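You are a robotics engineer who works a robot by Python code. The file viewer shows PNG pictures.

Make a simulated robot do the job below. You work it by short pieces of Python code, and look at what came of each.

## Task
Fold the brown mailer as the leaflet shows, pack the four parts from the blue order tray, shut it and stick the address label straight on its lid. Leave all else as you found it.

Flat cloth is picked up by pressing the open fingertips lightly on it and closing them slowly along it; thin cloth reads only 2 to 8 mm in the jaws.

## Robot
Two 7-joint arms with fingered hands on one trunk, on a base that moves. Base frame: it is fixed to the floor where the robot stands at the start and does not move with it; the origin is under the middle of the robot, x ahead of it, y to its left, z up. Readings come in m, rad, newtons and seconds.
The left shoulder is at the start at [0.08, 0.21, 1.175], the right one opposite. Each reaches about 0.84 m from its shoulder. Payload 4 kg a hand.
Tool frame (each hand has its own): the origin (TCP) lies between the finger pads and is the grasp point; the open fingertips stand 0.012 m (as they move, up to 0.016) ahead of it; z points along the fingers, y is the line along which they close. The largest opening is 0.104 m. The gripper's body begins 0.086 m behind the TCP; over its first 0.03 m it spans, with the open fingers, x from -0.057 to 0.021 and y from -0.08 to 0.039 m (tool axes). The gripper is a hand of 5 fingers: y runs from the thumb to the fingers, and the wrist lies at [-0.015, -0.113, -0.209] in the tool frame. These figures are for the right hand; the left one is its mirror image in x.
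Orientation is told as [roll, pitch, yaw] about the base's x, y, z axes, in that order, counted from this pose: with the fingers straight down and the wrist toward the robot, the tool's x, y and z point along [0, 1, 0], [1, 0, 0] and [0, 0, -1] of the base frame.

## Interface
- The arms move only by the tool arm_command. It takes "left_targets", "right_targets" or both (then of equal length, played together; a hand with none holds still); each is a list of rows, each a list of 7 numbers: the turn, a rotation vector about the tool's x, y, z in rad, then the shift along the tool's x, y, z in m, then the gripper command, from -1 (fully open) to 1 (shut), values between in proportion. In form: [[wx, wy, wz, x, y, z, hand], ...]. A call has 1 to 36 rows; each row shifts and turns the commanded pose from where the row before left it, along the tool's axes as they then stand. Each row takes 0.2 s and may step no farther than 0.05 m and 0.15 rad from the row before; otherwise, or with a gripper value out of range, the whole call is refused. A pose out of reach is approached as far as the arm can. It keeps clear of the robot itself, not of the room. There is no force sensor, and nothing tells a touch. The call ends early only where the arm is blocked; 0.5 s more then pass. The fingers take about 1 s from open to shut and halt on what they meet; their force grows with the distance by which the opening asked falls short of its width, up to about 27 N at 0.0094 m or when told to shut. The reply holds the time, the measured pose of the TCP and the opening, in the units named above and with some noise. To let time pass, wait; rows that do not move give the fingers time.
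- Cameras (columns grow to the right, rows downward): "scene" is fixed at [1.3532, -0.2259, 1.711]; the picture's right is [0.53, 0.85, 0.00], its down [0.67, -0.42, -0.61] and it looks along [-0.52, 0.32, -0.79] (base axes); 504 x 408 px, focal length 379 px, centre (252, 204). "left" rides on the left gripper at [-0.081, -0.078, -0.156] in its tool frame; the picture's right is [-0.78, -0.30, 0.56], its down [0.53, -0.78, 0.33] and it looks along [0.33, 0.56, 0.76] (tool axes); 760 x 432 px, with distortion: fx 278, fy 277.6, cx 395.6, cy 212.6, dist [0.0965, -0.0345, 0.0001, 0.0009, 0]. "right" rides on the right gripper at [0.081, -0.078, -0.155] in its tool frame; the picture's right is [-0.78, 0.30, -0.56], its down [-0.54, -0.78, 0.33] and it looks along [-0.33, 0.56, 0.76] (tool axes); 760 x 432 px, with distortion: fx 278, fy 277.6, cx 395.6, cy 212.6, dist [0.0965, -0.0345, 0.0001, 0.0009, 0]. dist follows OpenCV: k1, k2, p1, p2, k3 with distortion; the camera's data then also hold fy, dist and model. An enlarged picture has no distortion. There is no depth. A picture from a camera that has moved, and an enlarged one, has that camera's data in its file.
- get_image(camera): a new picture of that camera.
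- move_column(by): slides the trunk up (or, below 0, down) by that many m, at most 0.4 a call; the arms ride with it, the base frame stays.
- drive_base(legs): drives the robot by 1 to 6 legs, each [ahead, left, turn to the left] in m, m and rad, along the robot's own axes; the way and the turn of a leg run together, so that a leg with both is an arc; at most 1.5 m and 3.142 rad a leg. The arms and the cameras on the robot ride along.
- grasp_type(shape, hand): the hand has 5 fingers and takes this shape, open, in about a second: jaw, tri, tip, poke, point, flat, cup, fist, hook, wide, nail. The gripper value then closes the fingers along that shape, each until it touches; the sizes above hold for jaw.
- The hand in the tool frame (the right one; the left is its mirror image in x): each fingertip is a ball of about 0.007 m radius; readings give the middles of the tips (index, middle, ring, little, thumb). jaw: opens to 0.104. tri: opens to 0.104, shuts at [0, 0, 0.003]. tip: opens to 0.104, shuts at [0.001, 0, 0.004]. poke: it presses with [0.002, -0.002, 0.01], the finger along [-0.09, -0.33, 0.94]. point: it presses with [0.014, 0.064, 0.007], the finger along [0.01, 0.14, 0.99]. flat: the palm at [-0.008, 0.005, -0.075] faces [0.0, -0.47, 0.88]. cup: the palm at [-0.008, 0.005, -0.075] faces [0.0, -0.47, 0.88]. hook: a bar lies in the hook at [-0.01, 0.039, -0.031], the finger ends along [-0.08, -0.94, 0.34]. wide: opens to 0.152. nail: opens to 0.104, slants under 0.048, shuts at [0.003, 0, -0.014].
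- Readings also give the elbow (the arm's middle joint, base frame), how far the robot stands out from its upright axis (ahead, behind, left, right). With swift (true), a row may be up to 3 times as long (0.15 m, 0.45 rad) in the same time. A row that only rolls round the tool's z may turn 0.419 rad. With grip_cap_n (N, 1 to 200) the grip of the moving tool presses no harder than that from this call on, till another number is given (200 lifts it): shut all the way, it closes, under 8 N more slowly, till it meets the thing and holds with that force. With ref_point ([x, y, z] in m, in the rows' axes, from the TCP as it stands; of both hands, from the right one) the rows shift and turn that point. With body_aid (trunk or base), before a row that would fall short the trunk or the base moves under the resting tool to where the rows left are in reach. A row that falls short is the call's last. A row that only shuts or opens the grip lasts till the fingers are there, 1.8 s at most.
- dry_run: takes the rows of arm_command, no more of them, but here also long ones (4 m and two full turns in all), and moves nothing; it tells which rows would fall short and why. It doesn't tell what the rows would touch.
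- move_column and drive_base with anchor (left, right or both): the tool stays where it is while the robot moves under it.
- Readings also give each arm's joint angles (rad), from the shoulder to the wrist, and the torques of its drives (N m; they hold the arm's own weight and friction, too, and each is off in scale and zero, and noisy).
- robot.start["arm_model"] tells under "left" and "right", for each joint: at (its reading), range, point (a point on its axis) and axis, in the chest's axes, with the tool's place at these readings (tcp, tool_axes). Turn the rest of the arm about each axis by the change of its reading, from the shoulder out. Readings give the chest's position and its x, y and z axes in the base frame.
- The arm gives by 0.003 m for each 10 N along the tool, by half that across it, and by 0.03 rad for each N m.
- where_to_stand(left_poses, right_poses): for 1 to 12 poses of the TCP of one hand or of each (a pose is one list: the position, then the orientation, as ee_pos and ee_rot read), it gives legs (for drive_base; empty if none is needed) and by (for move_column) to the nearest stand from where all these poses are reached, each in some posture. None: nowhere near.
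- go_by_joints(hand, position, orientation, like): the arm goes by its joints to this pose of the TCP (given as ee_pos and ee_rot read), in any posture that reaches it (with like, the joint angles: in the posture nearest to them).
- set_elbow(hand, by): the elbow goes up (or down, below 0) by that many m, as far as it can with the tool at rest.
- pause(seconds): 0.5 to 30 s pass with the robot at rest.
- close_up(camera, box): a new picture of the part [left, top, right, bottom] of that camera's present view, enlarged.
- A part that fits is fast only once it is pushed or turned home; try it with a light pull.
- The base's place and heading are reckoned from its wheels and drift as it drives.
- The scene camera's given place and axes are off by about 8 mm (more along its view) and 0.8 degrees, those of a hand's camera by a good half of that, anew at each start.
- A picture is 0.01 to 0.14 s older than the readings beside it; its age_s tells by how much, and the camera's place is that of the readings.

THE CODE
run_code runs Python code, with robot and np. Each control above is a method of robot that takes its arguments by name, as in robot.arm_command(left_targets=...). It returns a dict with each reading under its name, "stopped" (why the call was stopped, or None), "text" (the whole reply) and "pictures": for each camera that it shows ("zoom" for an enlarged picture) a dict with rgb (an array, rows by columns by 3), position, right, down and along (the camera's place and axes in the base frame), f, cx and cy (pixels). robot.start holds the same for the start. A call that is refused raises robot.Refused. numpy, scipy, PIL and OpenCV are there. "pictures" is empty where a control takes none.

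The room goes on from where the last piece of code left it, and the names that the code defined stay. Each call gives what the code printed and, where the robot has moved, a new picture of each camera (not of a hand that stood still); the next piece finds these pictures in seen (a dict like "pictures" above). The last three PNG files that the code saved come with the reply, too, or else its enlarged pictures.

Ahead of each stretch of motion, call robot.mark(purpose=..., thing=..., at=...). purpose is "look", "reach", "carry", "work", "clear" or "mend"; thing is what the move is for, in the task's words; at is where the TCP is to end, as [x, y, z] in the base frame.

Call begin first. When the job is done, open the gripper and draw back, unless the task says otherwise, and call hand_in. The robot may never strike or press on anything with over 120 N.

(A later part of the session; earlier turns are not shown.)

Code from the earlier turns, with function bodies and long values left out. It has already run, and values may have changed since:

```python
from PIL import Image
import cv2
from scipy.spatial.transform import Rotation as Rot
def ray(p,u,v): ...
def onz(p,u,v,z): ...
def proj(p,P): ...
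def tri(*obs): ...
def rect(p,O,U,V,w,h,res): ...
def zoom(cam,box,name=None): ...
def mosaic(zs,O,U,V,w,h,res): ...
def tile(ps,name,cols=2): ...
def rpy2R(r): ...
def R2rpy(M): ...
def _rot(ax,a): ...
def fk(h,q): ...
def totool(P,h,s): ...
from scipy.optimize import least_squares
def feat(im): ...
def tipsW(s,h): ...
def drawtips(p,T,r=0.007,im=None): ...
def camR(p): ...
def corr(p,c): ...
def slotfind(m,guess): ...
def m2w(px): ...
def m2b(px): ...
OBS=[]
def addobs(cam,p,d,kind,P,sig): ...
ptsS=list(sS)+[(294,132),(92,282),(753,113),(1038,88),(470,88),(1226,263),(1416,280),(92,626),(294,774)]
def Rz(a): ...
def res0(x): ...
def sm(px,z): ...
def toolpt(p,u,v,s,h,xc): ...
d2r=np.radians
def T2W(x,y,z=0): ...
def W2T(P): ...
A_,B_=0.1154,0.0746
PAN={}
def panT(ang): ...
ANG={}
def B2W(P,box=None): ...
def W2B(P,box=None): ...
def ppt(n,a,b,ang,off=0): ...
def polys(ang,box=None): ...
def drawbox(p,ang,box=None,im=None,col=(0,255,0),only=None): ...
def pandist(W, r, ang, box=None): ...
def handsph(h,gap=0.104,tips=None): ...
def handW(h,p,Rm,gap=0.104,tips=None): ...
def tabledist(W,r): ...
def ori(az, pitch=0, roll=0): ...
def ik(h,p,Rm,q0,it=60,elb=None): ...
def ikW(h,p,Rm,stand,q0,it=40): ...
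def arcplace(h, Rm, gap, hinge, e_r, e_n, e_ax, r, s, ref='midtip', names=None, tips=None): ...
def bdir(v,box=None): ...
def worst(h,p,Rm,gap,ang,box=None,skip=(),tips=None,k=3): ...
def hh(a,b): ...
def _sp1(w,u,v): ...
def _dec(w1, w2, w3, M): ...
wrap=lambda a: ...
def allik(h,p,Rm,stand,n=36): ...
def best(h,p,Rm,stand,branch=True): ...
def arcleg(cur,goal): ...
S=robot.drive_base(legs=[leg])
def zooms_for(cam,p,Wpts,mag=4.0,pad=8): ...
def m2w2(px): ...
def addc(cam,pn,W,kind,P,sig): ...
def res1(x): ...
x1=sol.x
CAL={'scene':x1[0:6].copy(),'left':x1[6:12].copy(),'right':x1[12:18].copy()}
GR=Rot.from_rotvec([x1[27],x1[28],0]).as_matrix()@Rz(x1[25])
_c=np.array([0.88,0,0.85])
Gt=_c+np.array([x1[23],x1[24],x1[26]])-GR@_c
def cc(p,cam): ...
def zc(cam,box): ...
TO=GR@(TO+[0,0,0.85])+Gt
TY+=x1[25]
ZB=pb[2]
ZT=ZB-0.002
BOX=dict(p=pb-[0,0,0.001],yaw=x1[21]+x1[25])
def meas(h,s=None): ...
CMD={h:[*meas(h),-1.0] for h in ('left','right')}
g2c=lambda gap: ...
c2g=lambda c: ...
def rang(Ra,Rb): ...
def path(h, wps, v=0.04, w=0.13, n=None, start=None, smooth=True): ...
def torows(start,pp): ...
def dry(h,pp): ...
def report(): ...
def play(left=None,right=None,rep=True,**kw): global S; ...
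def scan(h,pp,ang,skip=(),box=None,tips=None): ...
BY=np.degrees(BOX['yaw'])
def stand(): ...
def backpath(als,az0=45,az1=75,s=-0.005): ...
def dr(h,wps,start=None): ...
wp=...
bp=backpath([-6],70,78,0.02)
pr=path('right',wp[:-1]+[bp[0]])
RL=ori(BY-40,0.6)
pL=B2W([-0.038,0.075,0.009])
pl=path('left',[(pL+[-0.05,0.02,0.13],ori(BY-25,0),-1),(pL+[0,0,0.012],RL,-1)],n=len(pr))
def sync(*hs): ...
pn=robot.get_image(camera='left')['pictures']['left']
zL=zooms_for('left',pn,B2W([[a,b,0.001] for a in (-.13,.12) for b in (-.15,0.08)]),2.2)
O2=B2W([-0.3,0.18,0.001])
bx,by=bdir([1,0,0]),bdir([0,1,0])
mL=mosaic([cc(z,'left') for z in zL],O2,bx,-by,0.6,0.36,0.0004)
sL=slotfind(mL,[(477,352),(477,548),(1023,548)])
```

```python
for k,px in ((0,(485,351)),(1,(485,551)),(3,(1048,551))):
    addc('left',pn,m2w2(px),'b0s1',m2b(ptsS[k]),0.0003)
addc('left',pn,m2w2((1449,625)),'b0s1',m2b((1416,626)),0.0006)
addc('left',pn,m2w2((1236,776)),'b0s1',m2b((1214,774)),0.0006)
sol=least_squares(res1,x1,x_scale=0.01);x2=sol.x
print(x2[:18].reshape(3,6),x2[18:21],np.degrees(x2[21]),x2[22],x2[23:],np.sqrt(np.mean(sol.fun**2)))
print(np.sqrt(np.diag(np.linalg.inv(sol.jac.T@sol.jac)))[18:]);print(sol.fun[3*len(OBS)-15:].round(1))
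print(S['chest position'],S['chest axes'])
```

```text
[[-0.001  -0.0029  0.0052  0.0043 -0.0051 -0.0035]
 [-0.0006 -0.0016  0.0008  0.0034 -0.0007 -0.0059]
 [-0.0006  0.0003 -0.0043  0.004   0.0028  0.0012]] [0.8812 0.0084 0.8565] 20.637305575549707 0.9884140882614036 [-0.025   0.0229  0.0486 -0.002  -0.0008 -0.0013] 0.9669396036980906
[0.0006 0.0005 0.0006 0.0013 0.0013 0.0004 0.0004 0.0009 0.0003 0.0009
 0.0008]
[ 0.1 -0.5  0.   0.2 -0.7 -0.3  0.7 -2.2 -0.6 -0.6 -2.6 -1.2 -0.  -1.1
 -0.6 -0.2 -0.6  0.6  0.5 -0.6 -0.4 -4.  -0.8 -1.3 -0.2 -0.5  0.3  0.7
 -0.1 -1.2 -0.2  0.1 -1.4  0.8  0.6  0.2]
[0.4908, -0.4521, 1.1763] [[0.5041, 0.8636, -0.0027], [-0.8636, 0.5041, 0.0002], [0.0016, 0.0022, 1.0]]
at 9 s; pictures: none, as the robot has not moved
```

```python
TO0,TY0=np.array([0.666,-0.2487,0]),d2r(16.55)
def useBA(x):
    global CAL,GR,Gt,ZB,ZT,BOX,TO,TY,BY
    CAL={'scene':x[0:6].copy(),'left':x[6:12].copy(),'right':x[12:18].copy()}
    GR=Rot.from_rotvec([x[27],x[28],0]).as_matrix()@Rz(x[25]);Gt=_c+np.array([x[23],x[24],x[26]])-GR@_c
    pb=GR@x[18:21]+Gt;ZB=pb[2];ZT=ZB-0.002;BOX=dict(p=pb-[0,0,0.001],yaw=x[21]+x[25]);BY=np.degrees(BOX['yaw'])
    TY=BOX['yaw']-d2r(4.05);TO=BOX['p']-Rz(TY)@[0.2785,0.1858,0];TO[2]=0
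useBA(x2);print(BOX,TO)
def force(h,s,s0):
    q=np.array(s[h+'_joint angles']);t,Rc,P,A=fk(h,q);J=np.r_[np.cross(A,t-P).T,A.T];dt=np.array(s[h+'_joint torques'])-s0[h+'_joint torques']
    w=np.linalg.lstsq(np.r_[J.T,np.c_[np.zeros((3,3)),np.eye(3)*2]],np.r_[dt,0,0,0],rcond=None)[0]
    return (np.array(s['chest axes']).T@w[:3]@Rz(BOX['yaw'])).round(1)
Sf=S
robot.mark(purpose='work',thing='brown mailer (hold the base down)',at=[*map(float,CMD['left'][0][:2].round(3)),0.861])
p=CMD['left'][0].copy();p[2]=0.861
play(left=path('left',[(p,RL,-1)],v=0.004))
print(force('left',S,Sf),S['left_fingertips'],tipsW(S,'left')[:,2]-0.007)
```

```text
{'p': array([0.8558, 0.0314, 0.8535]), 'yaw': np.float64(0.40879522936870466)} [ 0.6547 -0.2363  0.    ]
["left joints allow a turn about the tool's z of: [0.524, -2.618]"]
left box [-40.2  73.6   9.9] err mm [1.1 0.1 2.4] deg [-0.1 -0.  -0.1] gap 0.1034 q [ 0.15  1.11 -0.88  0.78  1.3  -1.26 -0.96] tau [-0.9, 12.74, 1.94, 3.77, 0.54, 0.61, -0.03] elbow [0.4319, -0.0307, 1.0308]
right box [  -4.4 -238.5 -107.5] err mm [-0.5 -0.2  0.2] deg [ 0.  -0.1 -0.1] gap 0.1038 q [-0.29  0.33  1.65  0.99  1.23 -1.79 -2.13] tau [-0.11, 6.13, -2.04, 4.81, 0.96, -0.72, -0.07] elbow [0.7126, -0.3935, 0.8958]
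[ 0.5 -0.7 -3.6] [[-0.0057, 0.0585, 0.0026], [0.0109, 0.0583, 0.0038], [0.028, 0.0603, -0.0002], [0.044, 0.0571, -0.0189], [-0.0002, -0.059, 0.0021]] [0.8544 0.8532 0.8572 0.8759 0.8537]
at 10 s; pictures: scene, left
```

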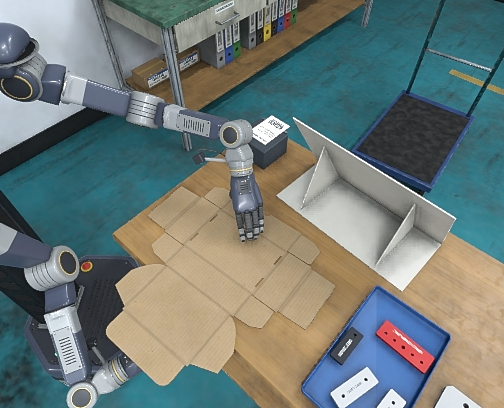

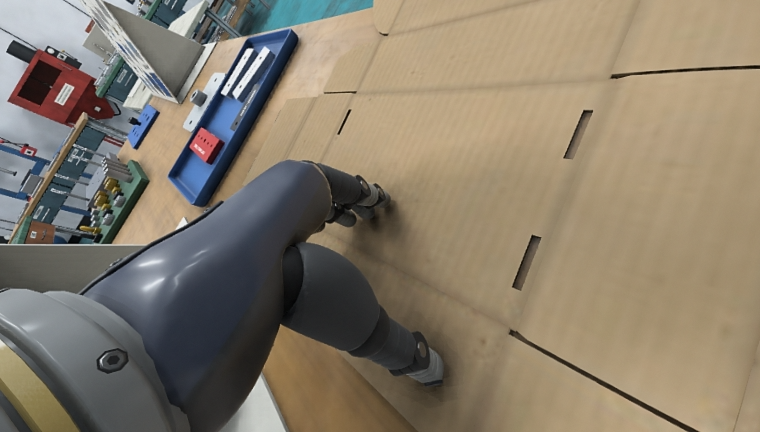

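```python
ZB=0.8537;ZT=ZB-0.002;BOX['p'][2]=ZB-0.001
p=CMD['left'][0].copy();p[2]=0.8595
pl=path('left',[(p,RL,-1)])
bp=backpath([0,8,16,25,35,45,55],70,78,0.02);pr=path('right',bp,v=0.02,w=0.1)
print(dr('right',pr))
robot.mark(purpose='work',thing='back wall of the mailer',at=bp[-1][0].round(3).tolist())
play(left=pl,right=pr)
z=zc('scene',[95,150,345,400]);Image.fromarray(drawbox(z,{'back':55})).resize((1008,816)).save('a.png')
```

```text
every row is in reach
["left joints allow a turn about the tool's z of: [0.524, -2.618]", "right joints allow a turn about the tool's z of: [2.094, -2.967]"]
left box [-40.2  74.1  12.2] err mm [1.1 0.6 5.4] deg [-0.3 -0.8 -0.4] gap 0.104 q [ 0.15  1.11 -0.87  0.78  1.3  -1.26 -0.98] tau [-2.09, 11.04, 0.87, 2.96, -0.13, 0.58, 0.03] elbow [0.4272, -0.029, 1.0278]
right box [  -6.3 -186.    37.2] err mm [-2.  -0.4  2.9] deg [ 0.4 -0.  -0.5] gap 0.1034 q [-0.58  0.47  1.4   1.81  0.74 -1.72 -1.32] tau [-1.93, 7.65, -3.25, 5.35, 1.64, 0.3, -0.06] elbow [0.6835, -0.3614, 0.9052]
at 12 s; pictures: scene, right, a.png
```

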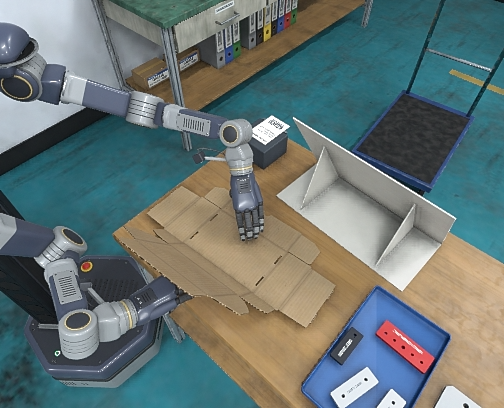

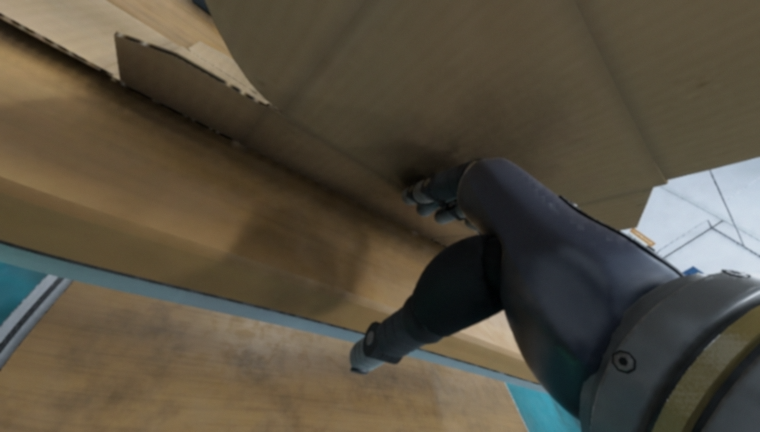

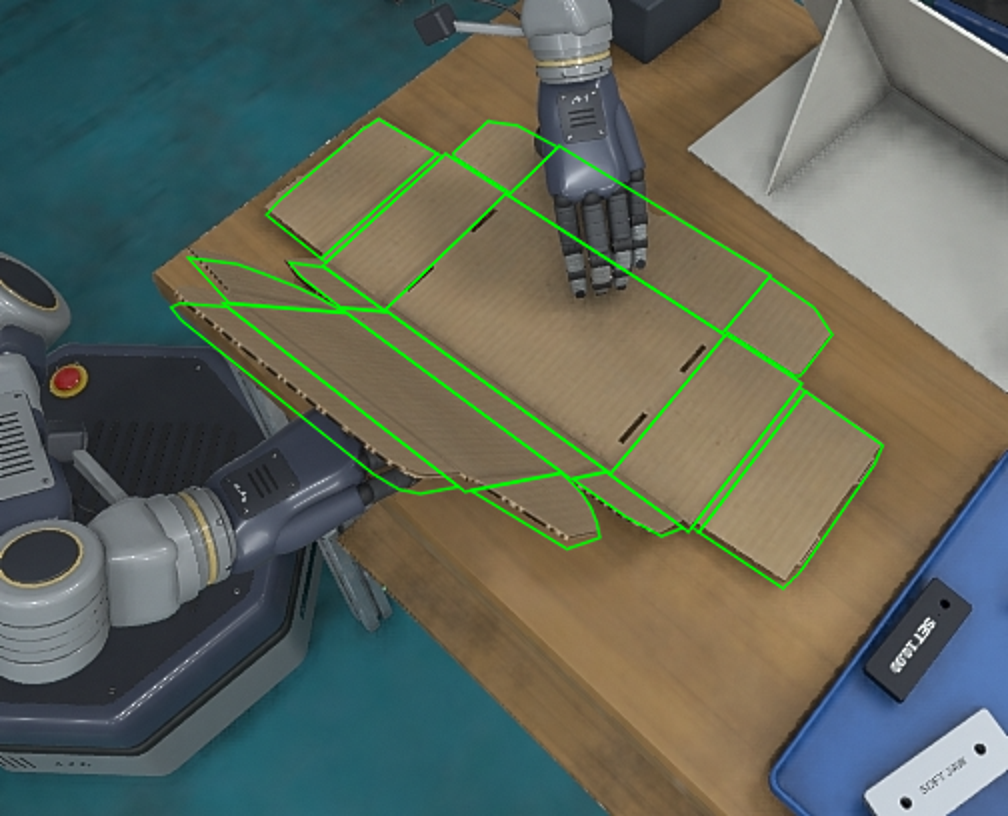

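```python
print(S['chest position'],S['chest axes'])
bp=backpath([65,75,85,95,105,115],70,78,0.01);pr=path('right',bp,v=0.015,w=0.1)
print(dr('right',pr))
robot.mark(purpose='work',thing='back wall of the mailer',at=bp[-1][0].round(3).tolist())
play(right=pr)
print(S['chest position'],S['chest axes'])
z=zc('scene',[130,130,345,340]);Image.fromarray(drawbox(z,{'back':115})).resize((1008,816)).save('a.png')
```

```text
[0.4888, -0.4528, 1.1744] [[0.5042, 0.8636, -0.0012], [-0.8636, 0.5042, -0.0002], [0.0005, 0.0012, 1.0]]
every row is in reach
["right joints allow a turn about the tool's z of: [4.014, -2.793]"]
left box [-37.9  73.2  10.8] err mm [ 3.5 -0.3  4. ] deg [-0.1 -0.4 -0. ] gap 0.104 q [ 0.15  1.11 -0.88  0.78  1.3  -1.26 -0.97] tau [-1.25, 11.64, 0.82, 3.46, 0.29, 0.0, 0.01] elbow [0.4282, -0.032, 1.03]
right box [ -12.3 -116.3   56.6] err mm [0.8 1.2 4.4] deg [ 0.2 -0.1 -0.5] gap 0.1039 q [-0.52  0.72  0.9   1.71  0.08 -1.81 -1.04] tau [-1.38, 11.37, -3.71, 4.34, 1.11, 0.31, -0.08] elbow [0.698, -0.2992, 0.9413]
[0.4895, -0.4524, 1.1763] [[0.5042, 0.8636, -0.0024], [-0.8636, 0.5042, 0.0002], [0.0014, 0.002, 1.0]]
at 14 s; pictures: scene, right, a.png
```

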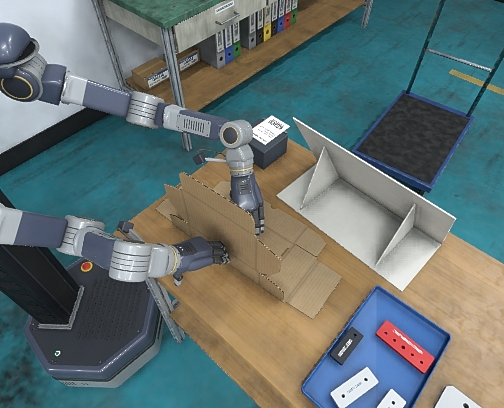

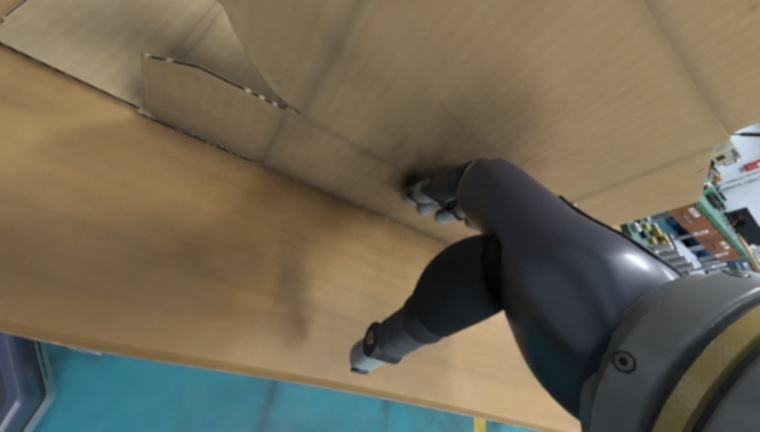

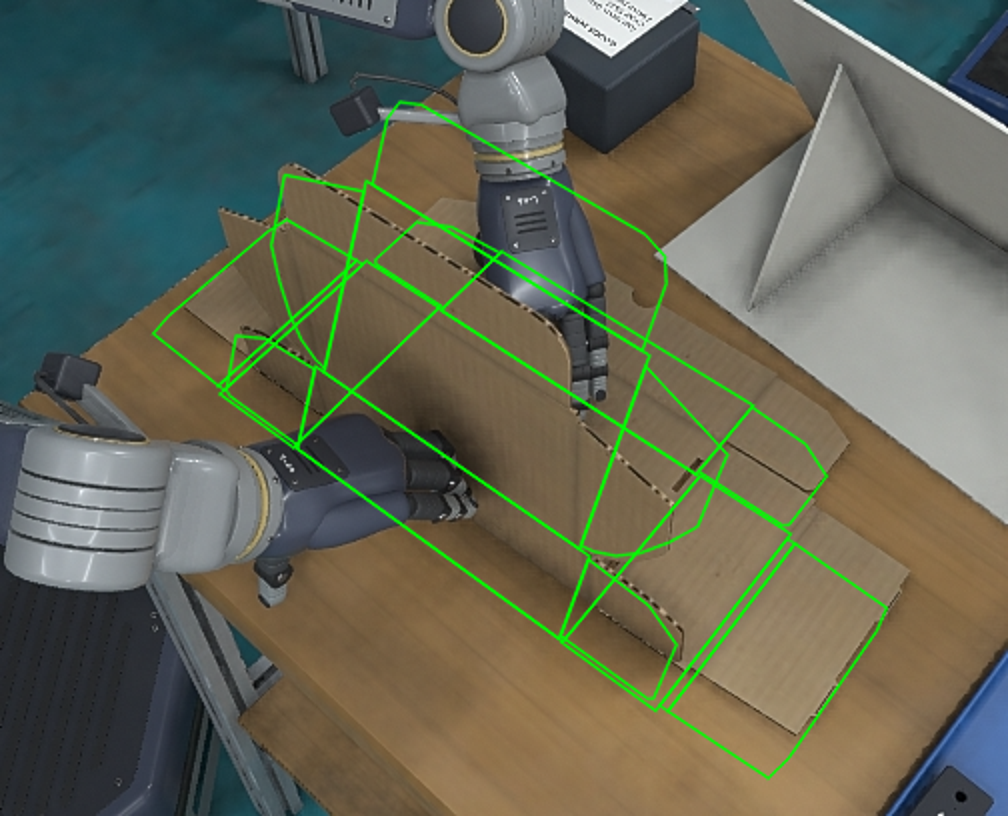

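```python
from scipy.ndimage import distance_transform_edt,map_coordinates
# free (cut) edges of the blank, sampled
def _onhinge(n,P0,P1):
    L=[n]+[k for k in PAN if PAN[k][0]==n]
    for k in L:
        if PAN[k][0] is None: continue
        hp,ax=np.array(PAN[k][1]),np.array(PAN[k][2]);nr=np.array([-ax[1],ax[0]])
        if abs((P0-hp)@nr)<1e-6 and abs((P1-hp)@nr)<1e-6: return True
    return False
EP={};CP={}
for n in PAN:
    V=np.array(PAN[n][3]);E=[];Cc=[]
    for i in range(len(V)):
        a,b=V[i],V[(i+1)%len(V)];Ln=np.linalg.norm(b-a);k=max(1,int(Ln/0.006))
        for t in (np.arange(k)+.5)/k: (Cc if _onhinge(n,a,b) else E).append([*(a+(b-a)*t),0,*((b-a)/Ln),0])
    if n=='base':
        for sa in (-1,1):
            for sb in (-1,1):
                for t in np.linspace(0.025,0.053,6):
                    for aa in (0.1066,0.1113): E.append([sa*aa,sb*t,0.001,0,1,0])
    EP[n]=np.array(E).reshape(-1,6);CP[n]=np.array(Cc).reshape(-1,6)
def edgepts(ang,box,names,src=EP):
    T=panT(ang);P=[];D=[];N=[]
    for n in names:
        Rm,t=T[n];P.append(src[n][:,:3]@Rm.T+t);D.append(src[n][:,3:]@Rm.T);N+=[n]*len(src[n])
    return B2W(np.concatenate(P),box),np.concatenate(D)@Rz(box['yaw']).T,np.array(N)
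def visible(p,W,N,ang,box,hands=True):
    o=W2B(p['position'],box);Q=W2B(W,box);T=panT(ang);vis=np.ones(len(W),bool)
    for n in PAN:
        Rm,t=T[n];oo=(o-t)@Rm;qq=(Q-t)@Rm;s=oo[2]/(oo[2]-qq[:,2]+1e-12);X=oo+(qq-oo)*s[:,None]
        V=np.array(PAN[n][3]);E=np.roll(V,-1,0)-V;Dd=X[:,None,:2]-V[None];cr=E[:,0]*Dd[...,1]-E[:,1]*Dd[...,0]
        ins=(cr>0).all(1)|(cr<0).all(1);vis&=~(ins&(s>0)&((1-s)*np.linalg.norm(qq-oo,axis=1)>0.003)&(N!=n))
    if hands:
        for h in ('left','right'):
            pp,Rm=meas(h);C,r,nm=handW(h,pp,Rm,tips=S[h+'_fingertips']);wr=C[nm=='wrist'][0]
            C=np.r_[C,np.linspace(wr,S[h+'_elbow'],8)];r=np.r_[r,[0.05]*8]
            k=np.linalg.norm(C-p['position'],axis=1)>r+0.012;C,r=C[k]-p['position'],r[k]
            d=W-p['position'];Ln=np.linalg.norm(d,axis=1);d=d/Ln[:,None];t=d@C.T
            vis&=~(((C*C).sum(1)[None]-t*t<(r+0.003)**2)&(t>0)&(t<Ln[:,None])).any(1)
    uv=proj(p,W);H,Wd=p['rgb'].shape[:2]
    return vis&(uv[:,0]>3)&(uv[:,0]<Wd-4)&(uv[:,1]>3)&(uv[:,1]<H-4)
def edgemaps(p):
    f=cv2.GaussianBlur(p['rgb'].astype(np.float32),(0,0),1.0);gx=cv2.Sobel(f,cv2.CV_32F,1,0)/8;gy=cv2.Sobel(f,cv2.CV_32F,0,1)/8
    return np.stack([(gx*gx).sum(2),(gx*gy).sum(2),(gy*gy).sum(2)])
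def fitbox(views,ang,free,box=None,pose=True,names=None,rng=14,its=(1,0.6,0.35,0.2,0.15),creases=(),prior=25):
    box=dict(box or BOX);ang=dict(ang);names=names or [n for n in PAN if len(EP[n])];M=[edgemaps(v) for v in views];a0=np.array([ang.get(k,0) for k in free],float)
    def unpack(x):
        b=dict(p=box['p']+[x[0],x[1],0],yaw=box['yaw']+x[2]) if pose else box
        return {**ang,**{k:a0[i]+np.degrees(x[3+i]) for i,k in enumerate(free)}},b
    def pts(a,b):
        W,D,N=edgepts(a,b,names)
        if creases:
            W2,D2,N2=edgepts(a,b,creases,CP);W,D,N=np.r_[W,W2],np.r_[D,D2],np.r_[N,N2]
        return W,D,N
    x=np.zeros(3+len(free))
    for sc_ in its:
        a,b=unpack(x);W,D,N=pts(a,b);mt=[]
        for v,m in zip(views,M):
            i=np.where(visible(v,W,N,a,b))[0]
            if not len(i): continue
            uv=proj(v,W[i]);t=proj(v,W[i]+D[i]*1e-3)-uv;t/=np.linalg.norm(t,axis=1)[:,None]+1e-9;nr=t[:,::-1]*[1,-1]
            ppm=v['f']/((W[i]-v['position'])@v['along'])/1000
            s=np.linspace(-1,1,41)[None]*rng*sc_*ppm[:,None];X=uv[:,None]+s[...,None]*nr[:,None]
            G=[map_coordinates(m[k],[X[...,1],X[...,0]],order=1) for k in range(3)]
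            g=np.sqrt(np.maximum(G[0]*nr[:,:1]**2+2*G[1]*nr[:,:1]*nr[:,1:]+G[2]*nr[:,1:]**2,0));tt=np.sqrt(G[0]+G[2])+1e-6;g=np.minimum(g,25)*(g/tt)**4*(1-0.4*np.linspace(-1,1,41)**2)
            j=g.argmax(1);w=np.clip(g.max(1)/8,0,1)*(g.max(1)>2.5);mt.append((v,i,X[np.arange(len(i)),j],nr,w/ppm))
        def f(x):
            W=pts(*unpack(x))[0];return np.concatenate([((proj(v,W[i])-X)*nr).sum(1)*w for v,i,X,nr,w in mt]+[np.degrees(x[3:])/prior,x[:3]*10])
        so=least_squares(f,x,loss='cauchy',f_scale=max(0.8,3*sc_),x_scale=np.r_[.001,.001,.01,[.02]*len(free)],max_nfev=15);x=so.x
    a,b=unpack(x);print('dpose mm',(x[:2]@Rz(box['yaw'])[:2,:2]*1000).round(1),'dyaw',round(np.degrees(x[2]),2),{k:round(float(a[k]),1) for k in free},'med',np.median(np.abs(so.fun)).round(2),len(so.fun))
    return a,b
def drawvis(p,ang,box=None):
    box=box or BOX;im=p['rgb'].copy()
    for src,col in ((EP,(0,255,0)),(CP,(0,200,255))):
        W,D,N=edgepts(ang,box,[n for n in PAN if len(src[n])],src);v=visible(p,W,N,ang,box)
        for a,b in zip(proj(p,W[v]-D[v]*0.0008),proj(p,W[v]+D[v]*0.0008)): cv2.line(im,tuple((a*16).astype(int).tolist()),tuple((b*16).astype(int).tolist()),col,1,cv2.LINE_AA,4)
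    return im
def views(cams=('scene','left','right'),ang=None,pad=12):
    out=[];W=np.concatenate(list(polys(ang or ANG).values()))
    for c in cams:
        p=cc(robot.get_image(camera=c)['pictures'][c],c)
        if c=='scene':
            uv=proj(p,W);lo=np.clip(uv.min(0)-pad,0,[504,408]);hi=np.clip(uv.max(0)+pad,0,[504,408]);p=zc(c,[*lo,*hi])
        out.append(p)
    return out
def show(V,ang=None,name='a.png',box=None):
    ims=[drawvis(v,ang or ANG,box) for v in V];ims=[cv2.resize(i,None,fx=1.5,fy=1.5,interpolation=cv2.INTER_CUBIC) if i.shape[1]<600 else i for i in ims];tile(ims,name,2)
ANG={'back':92};BOX['p']=B2W([0,0.022,0]);V=views()
ANG,BOX=fitbox(V,ANG,['back','lid']);show(V);print(W2T(BOX['p']))
```

```text
dpose mm [-0.1  9.1] dyaw 0.31 {'back': 86.0, 'lid': 4.2} med 0.32 572
[0.2762 0.2168 0.8527]
at 14 s; pictures: a.png
```

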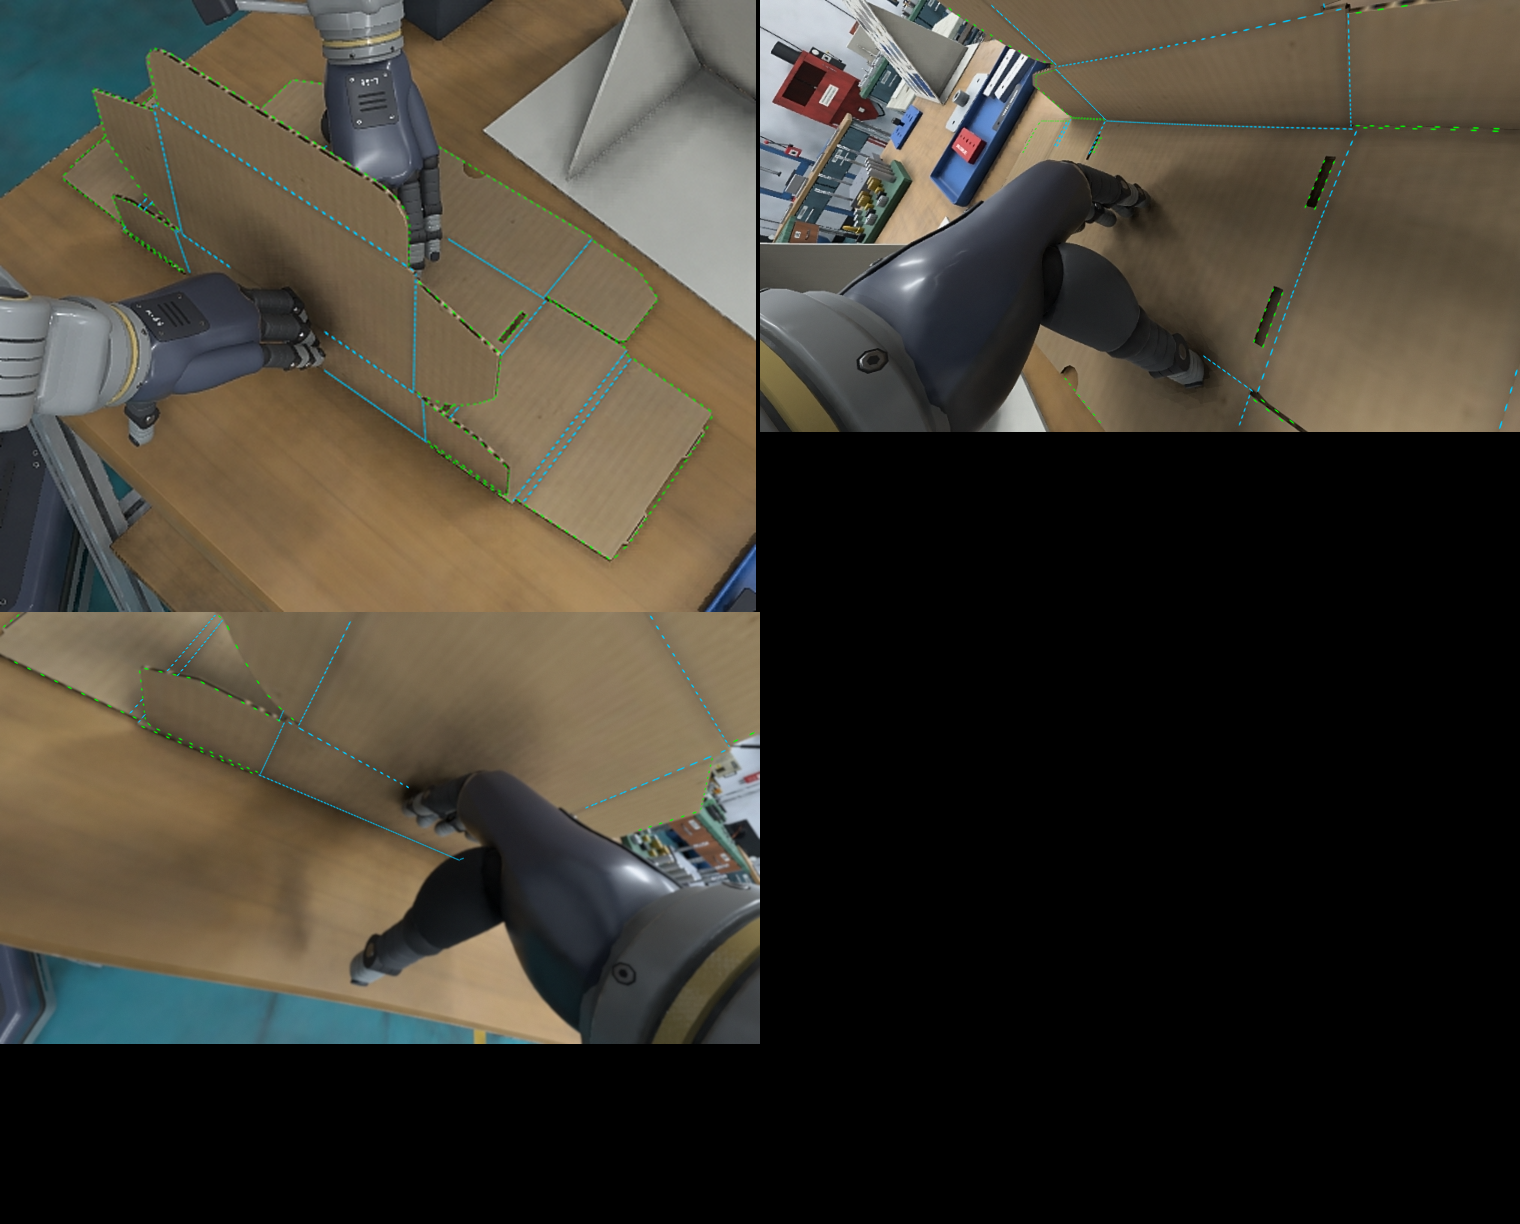

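```python
def backpose(al,r,box,az=78,s=0.0,thp=5):
    a=d2r(al);Rm=ori(np.degrees(box['yaw'])+az,thp)
    return (arcplace('right',Rm,0.104,B2W([0,-B_,0],box),bdir([0,-np.cos(a),np.sin(a)],box),bdir([0,np.sin(a),np.cos(a)],box),bdir([1,0,0],box),r,s),Rm,-1)
sync('right')
p0=CMD['left'][0].copy();p0[2]=0.8535
db=bdir([0,-0.04,0]);box2=dict(p=BOX['p']+db,yaw=BOX['yaw'])
RL2=ori(BY-40,0.6,-8)
print([worst('left',p0+db+[0,0,0.01],r_,0.104,{'back':al,'lid':4},box2,skip=('base','front','table','sideM','earFM'),k=1) for al in (110,120) for r_ in (RL,RL2,ori(BY-40,0.6,8))])
print(W2T(p0+db+RL2@[0.015,-0.113,-0.209]))
```

```text
[[(12.2, 'dustM', 'cam')], [(28.3, 'dustM', 'cam')], [(0.7, 'dustM', 'cam')], [(-4.9, 'dustM', 'cam')], [(7.8, 'dustM', 'cam')], [(-8.0, 'dustM', 'cam')]]
[0.1676 0.3194 1.0572]
at 14 s; pictures: none, as the robot has not moved
```

```python
def holdpose(h,az,roll,gap=0.104):
    Sx,r,N=handsph(h,gap);m=np.array([n.endswith('tip') and n!='thtip' for n in N]);t=N=='thtip'
    f=lambda pt:(Sx@ori(az,pt,roll).T)[:,2]-0.007
    pt=min(np.arange(-10,10,0.1),key=lambda pt:abs(f(pt)[m].min()-f(pt)[t][0]));return ori(az,pt,roll),-f(pt)[m].min()
RL2,hz=holdpose('left',BY-40,-13);print(hz)
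p0=CMD['left'][0].copy();p0[2]=ZB+hz-0.010
print([worst('left',p0+db+[0,0,0.01],RL2,0.104,{'back':al,'lid':4},box2,skip=('base','front','table','sideM','earFM'),k=1) for al in (110,120)])
N=12;pl=[];pr=[]
pl=path('left',[(p0,RL2,-1)],n=3)
pr=path('right',[backpose(84,0.085,BOX)],n=3)
for i in range(1,10):
    t=i/9;bx_=dict(p=BOX['p']+db*min(1,t*1.5),yaw=BOX['yaw']);pl.append((p0+db*min(1,t*1.5),RL2,-1))
    pr.append(backpose(84+28*t,min(0.115,0.085+0.08*t),bx_))
print(dr('left',pl),dr('right',pr))
robot.mark(purpose='work',thing='back wall of the mailer',at=pr[-1][0].round(3).tolist())
play(left=pl,right=pr)
print(force('left',S,Sf),S['left_fingertips'])
BOX=box2;ANG={'back':105,'lid':8};V=views();ANG,BOX=fitbox(V,ANG,['back','lid'],rng=25,its=(1,.7,.5,.3,.2,.12,.1));show(V);print(W2T(BOX['p']))
```

```text
0.011363271150339731
[[(41.5, 'dustM', 'cam')], [(18.6, 'dustM', 'cam')]]
every row is in reach every row is in reach
["left joints allow a turn about the tool's z of: [0.175, -2.443]", "right joints allow a turn about the tool's z of: [4.014, -0.175]"]
left box [-36.7   5.   10.9] err mm [4.3 2.4 8.5] deg [ 0.1 -0.8  0.1] gap 0.0972 q [ 0.03  1.15 -0.79  0.58  1.4  -1.35 -0.96] tau [-3.32, 8.29, -1.42, 1.83, -0.4, -0.4, -0.01] elbow [0.464, -0.0356, 1.0382]
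right box [ -23.1 -138.1  107.6] err mm [-0.  -0.7 -2. ] deg [0.2 0.3 0.1] gap 0.104 q [-0.51  0.84  0.84  1.74  0.02 -1.94 -0.99] tau [-0.86, 11.16, -2.83, 4.11, 0.75, 0.52, -0.04] elbow [0.7013, -0.2754, 0.9648]
[ -1.1  -4.5 -11.8] [[-0.0057, 0.0585, 0.0026], [0.011, 0.0608, 0.003], [0.028, 0.0603, -0.0002], [0.044, 0.0571, -0.0189], [-0.0015, -0.0599, 0.0007]]
dpose mm [  1.3 -20.2] dyaw -0.81 {'back': 133.4, 'lid': -31.4} med 0.0 553
[0.282  0.1569 0.8527]
at 18 s; pictures: scene, right, left, a.png
```

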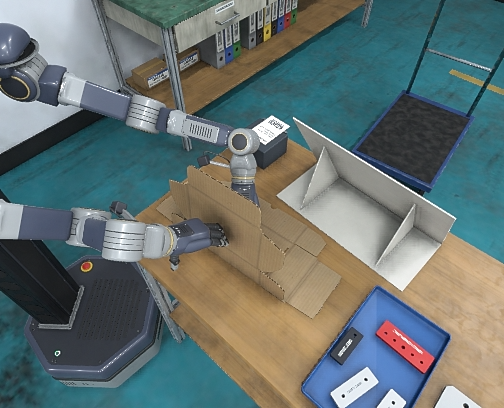

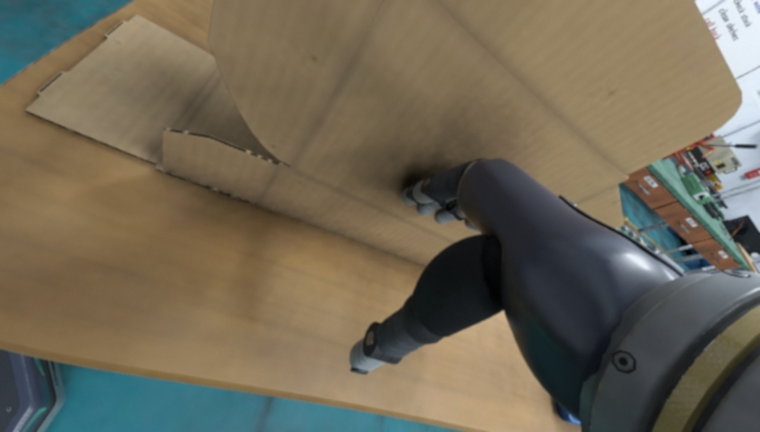

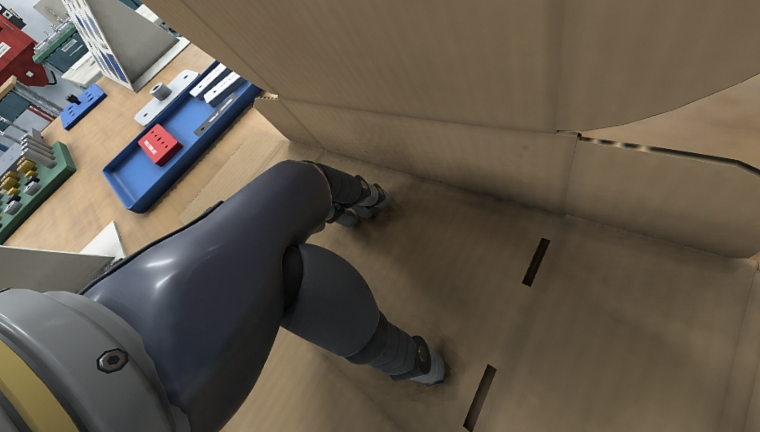

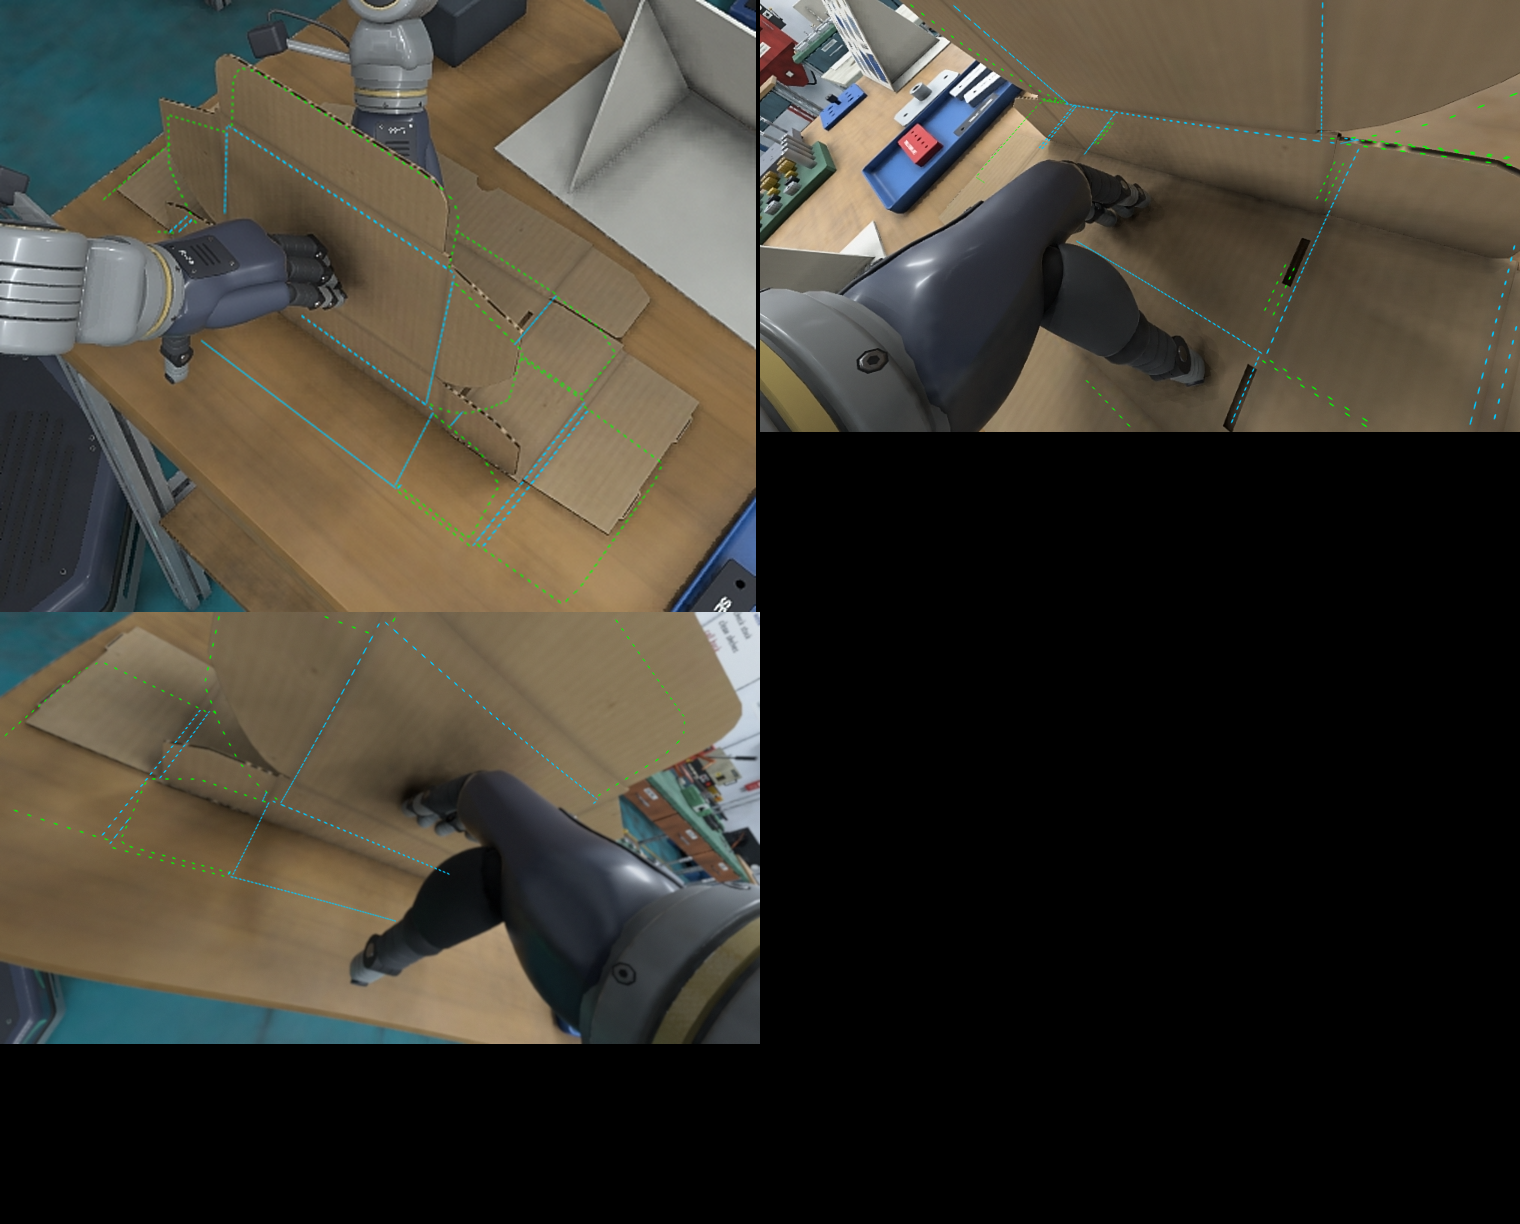

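```python
BOX=dict(p=box2['p']-db,yaw=box2['yaw']);ANG={'back':90,'lid':5};ANG,BOX=fitbox(V,ANG,['back','lid','tuck','sideP','sideM'],rng=14);show(V);print(W2T(BOX['p']))
print(W2B(tipsW(S,'left')),W2B(tipsW(S,'right')))
tile([zoom('left',[310,160,440,240]),zoom('left',[370,320,500,400]),zoom('right',[380,160,510,240]),zoom('scene',[190,200,274,268])],'b.png')
```

```text
dpose mm [-0.5  1.1] dyaw -0.31 {'back': 89.2, 'lid': 6.2, 'tuck': 1.0, 'sideP': 0.6, 'sideM': -1.1} med 0.35 601
[0.2756 0.2179 0.8527]
[[ 0.0051 -0.0382  0.0124]
 [ 0.0173 -0.0273  0.0084]
 [ 0.0279 -0.0137  0.0078]
 [ 0.0374  0.004   0.0224]
 [-0.0834  0.0404  0.0077]] [[-0.0163 -0.081   0.1099]
 [ 0.0008 -0.0835  0.1091]
 [ 0.0173 -0.0872  0.1133]
 [ 0.0314 -0.0943  0.1319]
 [-0.0341 -0.1973  0.1   ]]
at 18 s; pictures: a.png, b.png
```

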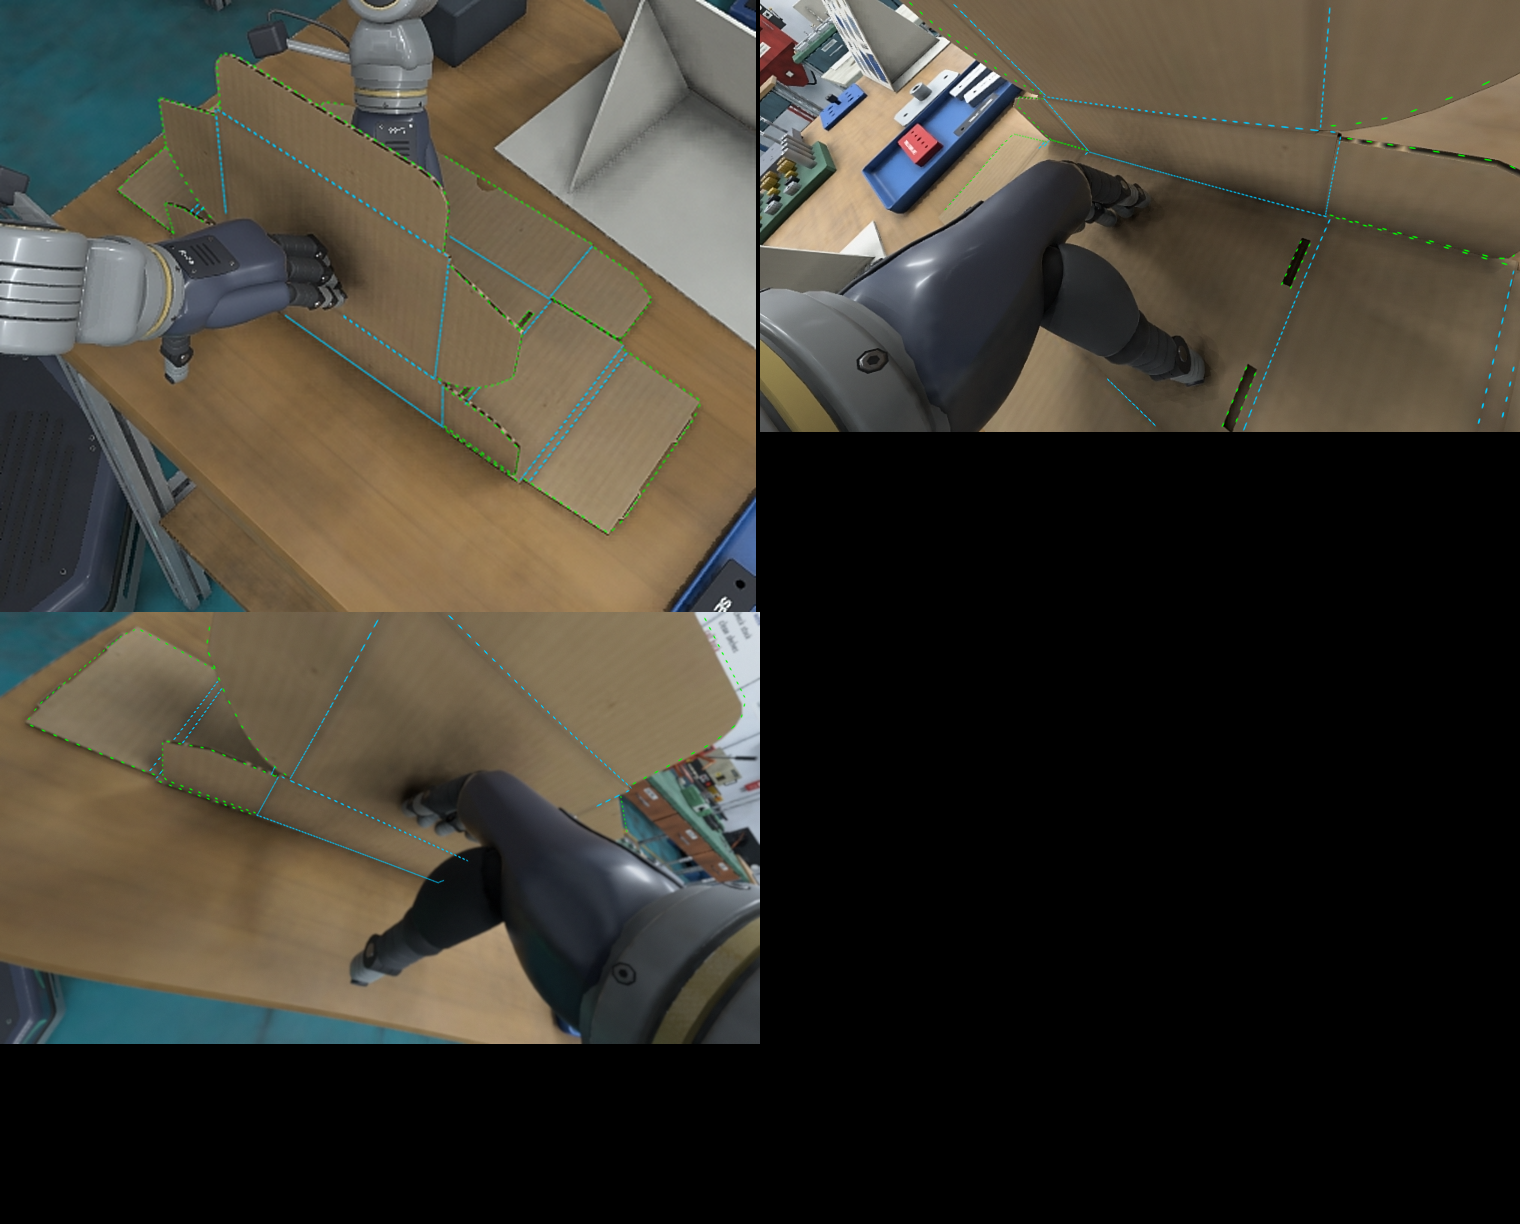

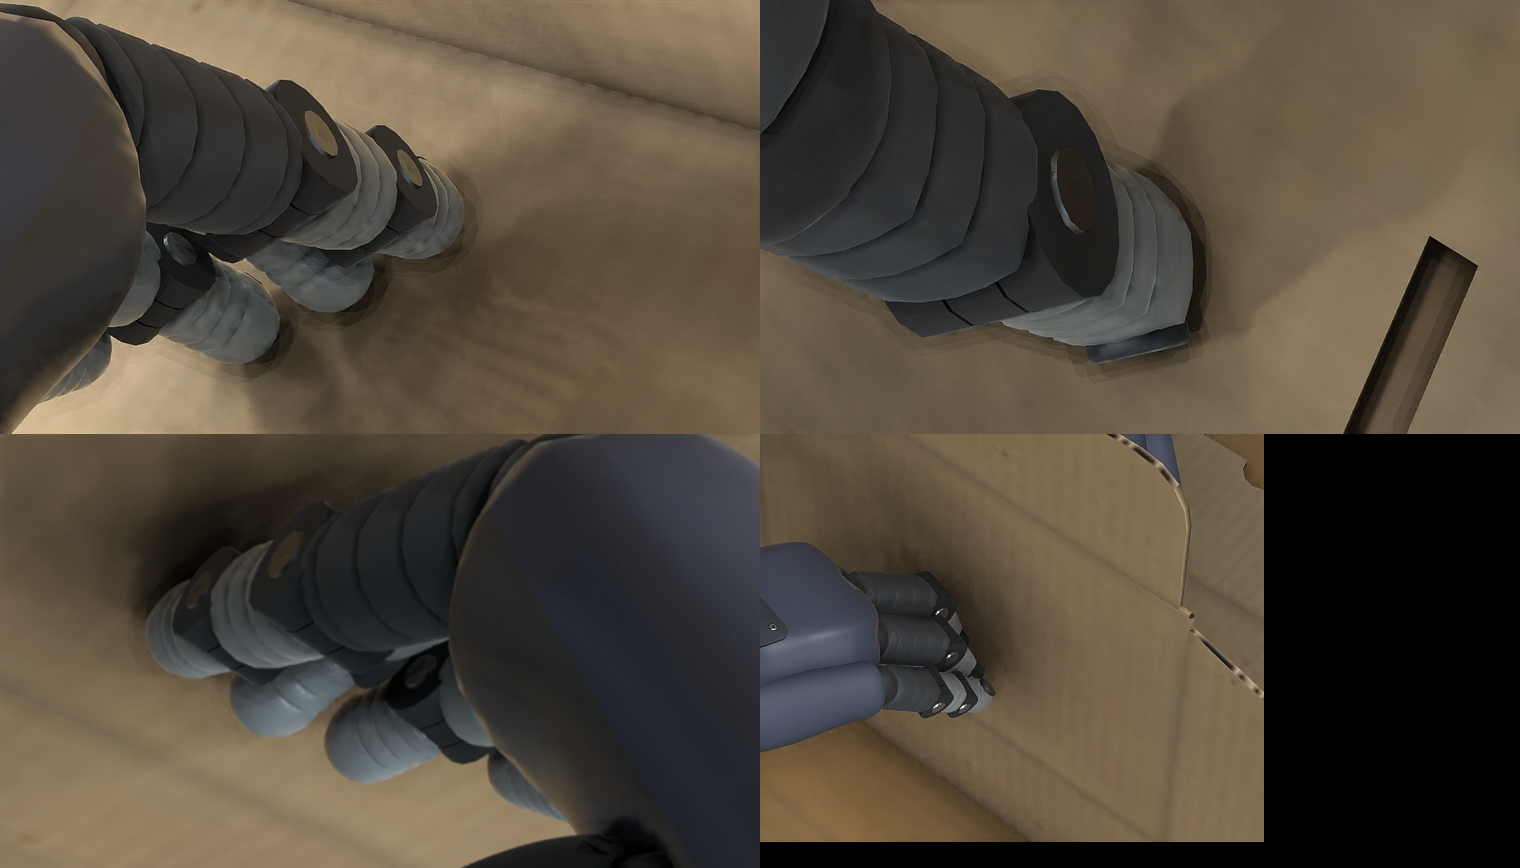

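```python
pm,Rm=meas('left')
for al in (100,105,110,115): print(al,worst('left',pm,Rm,0.104,{'back':al,'lid':4},skip=('base','front','table','sideM','earFM'),tips=S['left_fingertips']))
for az,rl in ((-40,-20),(-55,-13),(-55,-20)):
    R3,hz=holdpose('left',BY+az,rl);mid=pm+Rm@[0.018,0.06,0.002];p3=mid-R3@[0.018,0.06,0.002];p3[2]=ZB+hz
    print(az,rl,[worst('left',p3,R3,0.104,{'back':al,'lid':4},skip=('base','front','table','sideM','earFM'),k=1) for al in (105,110,115)],W2T(p3+R3@[0.015,-0.113,-0.209]),best('left',p3,R3,stand())[:2])
```

```text
100 [(24.7, 'back', 'idx'), (27.9, 'lid', 'idx'), (34.7, 'dustM', 'cam')]
105 [(18.1, 'dustM', 'cam'), (21.5, 'back', 'idx'), (21.9, 'lid', 'idx')]
110 [(2.8, 'dustM', 'cam'), (15.7, 'back', 'idx'), (15.8, 'lid', 'idx')]
115 [(-6.5, 'dustM', 'cam'), (6.9, 'lid', 'idx'), (9.6, 'back', 'idx')]
-40 -20 [[(22.7, 'back', 'idxtip')], [(19.4, 'back', 'idx')], [(7.1, 'lid', 'cam')]] [0.1858 0.3604 1.0506] (np.float64(0.587), np.float64(0.67))
-55 -13 [[(26.5, 'back', 'idx')], [(21.9, 'back', 'idx')], [(13.4, 'lid', 'idx')]] [0.2182 0.3653 1.0614] (np.float64(0.614), None)
-55 -20 [[(27.1, 'back', 'idxtip')], [(23.5, 'back', 'idx')], [(18.0, 'lid', 'idx')]] [0.2317 0.3839 1.0506] (np.float64(0.637), None)
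at 18 s; pictures: none, as the robot has not moved
```

```python
sync('right')
pr=path('right',[backpose(96,0.085,BOX),backpose(102,0.066,BOX),backpose(109,0.058,BOX)],v=0.012)
robot.mark(purpose='work',thing='back wall of the mailer',at=pr[-1][0].round(3).tolist())
play(right=pr,rep=False)
V=views();a1,b1=fitbox(V,{'back':106,'lid':2},['back','lid']);
pr=path('right',[backpose(90,0.058,BOX),backpose(72,0.07,BOX)],v=0.015)
robot.mark(purpose='clear',thing='back wall of the mailer',at=pr[-1][0].round(3).tolist())
play(right=pr)
V=views();ANG,BOX=fitbox(V,{'back':88,'lid':0},['back','lid'],rng=25,its=(1,.7,.5,.3,.2,.12,.1));show(V)
```

```text
["right joints allow a turn about the tool's z of: [3.84, -0.524]"]
dpose mm [ 1.1 -0.4] dyaw 0.07 {'back': 115.0, 'lid': -0.4} med 0.4 568
["right joints allow a turn about the tool's z of: [4.189, -2.967]"]
left box [-35.5   1.4  11.1] err mm [5.  0.2 8.7] deg [-0.  -0.8  0.1] gap 0.0961 q [ 0.03  1.16 -0.79  0.58  1.4  -1.35 -0.95] tau [-1.38, 8.13, -1.4, 1.78, -0.77, -0.4, -0.16] elbow [0.4618, -0.0362, 1.0413]
right box [ -25.  -174.2   56.7] err mm [-1.9 -0.1 -1.4] deg [-0.1 -0.2  0.1] gap 0.1029 q [-0.52  0.68  0.93  1.8   0.12 -1.88 -1.06] tau [-0.38, 10.41, -2.83, 4.95, 0.65, 0.31, 0.04] elbow [0.696, -0.314, 0.9324]
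dpose mm [ 0.6 -0.6] dyaw 0.3 {'back': 75.0, 'lid': 17.5} med 0.29 605
at 23 s; pictures: scene, right, left, a.png
```

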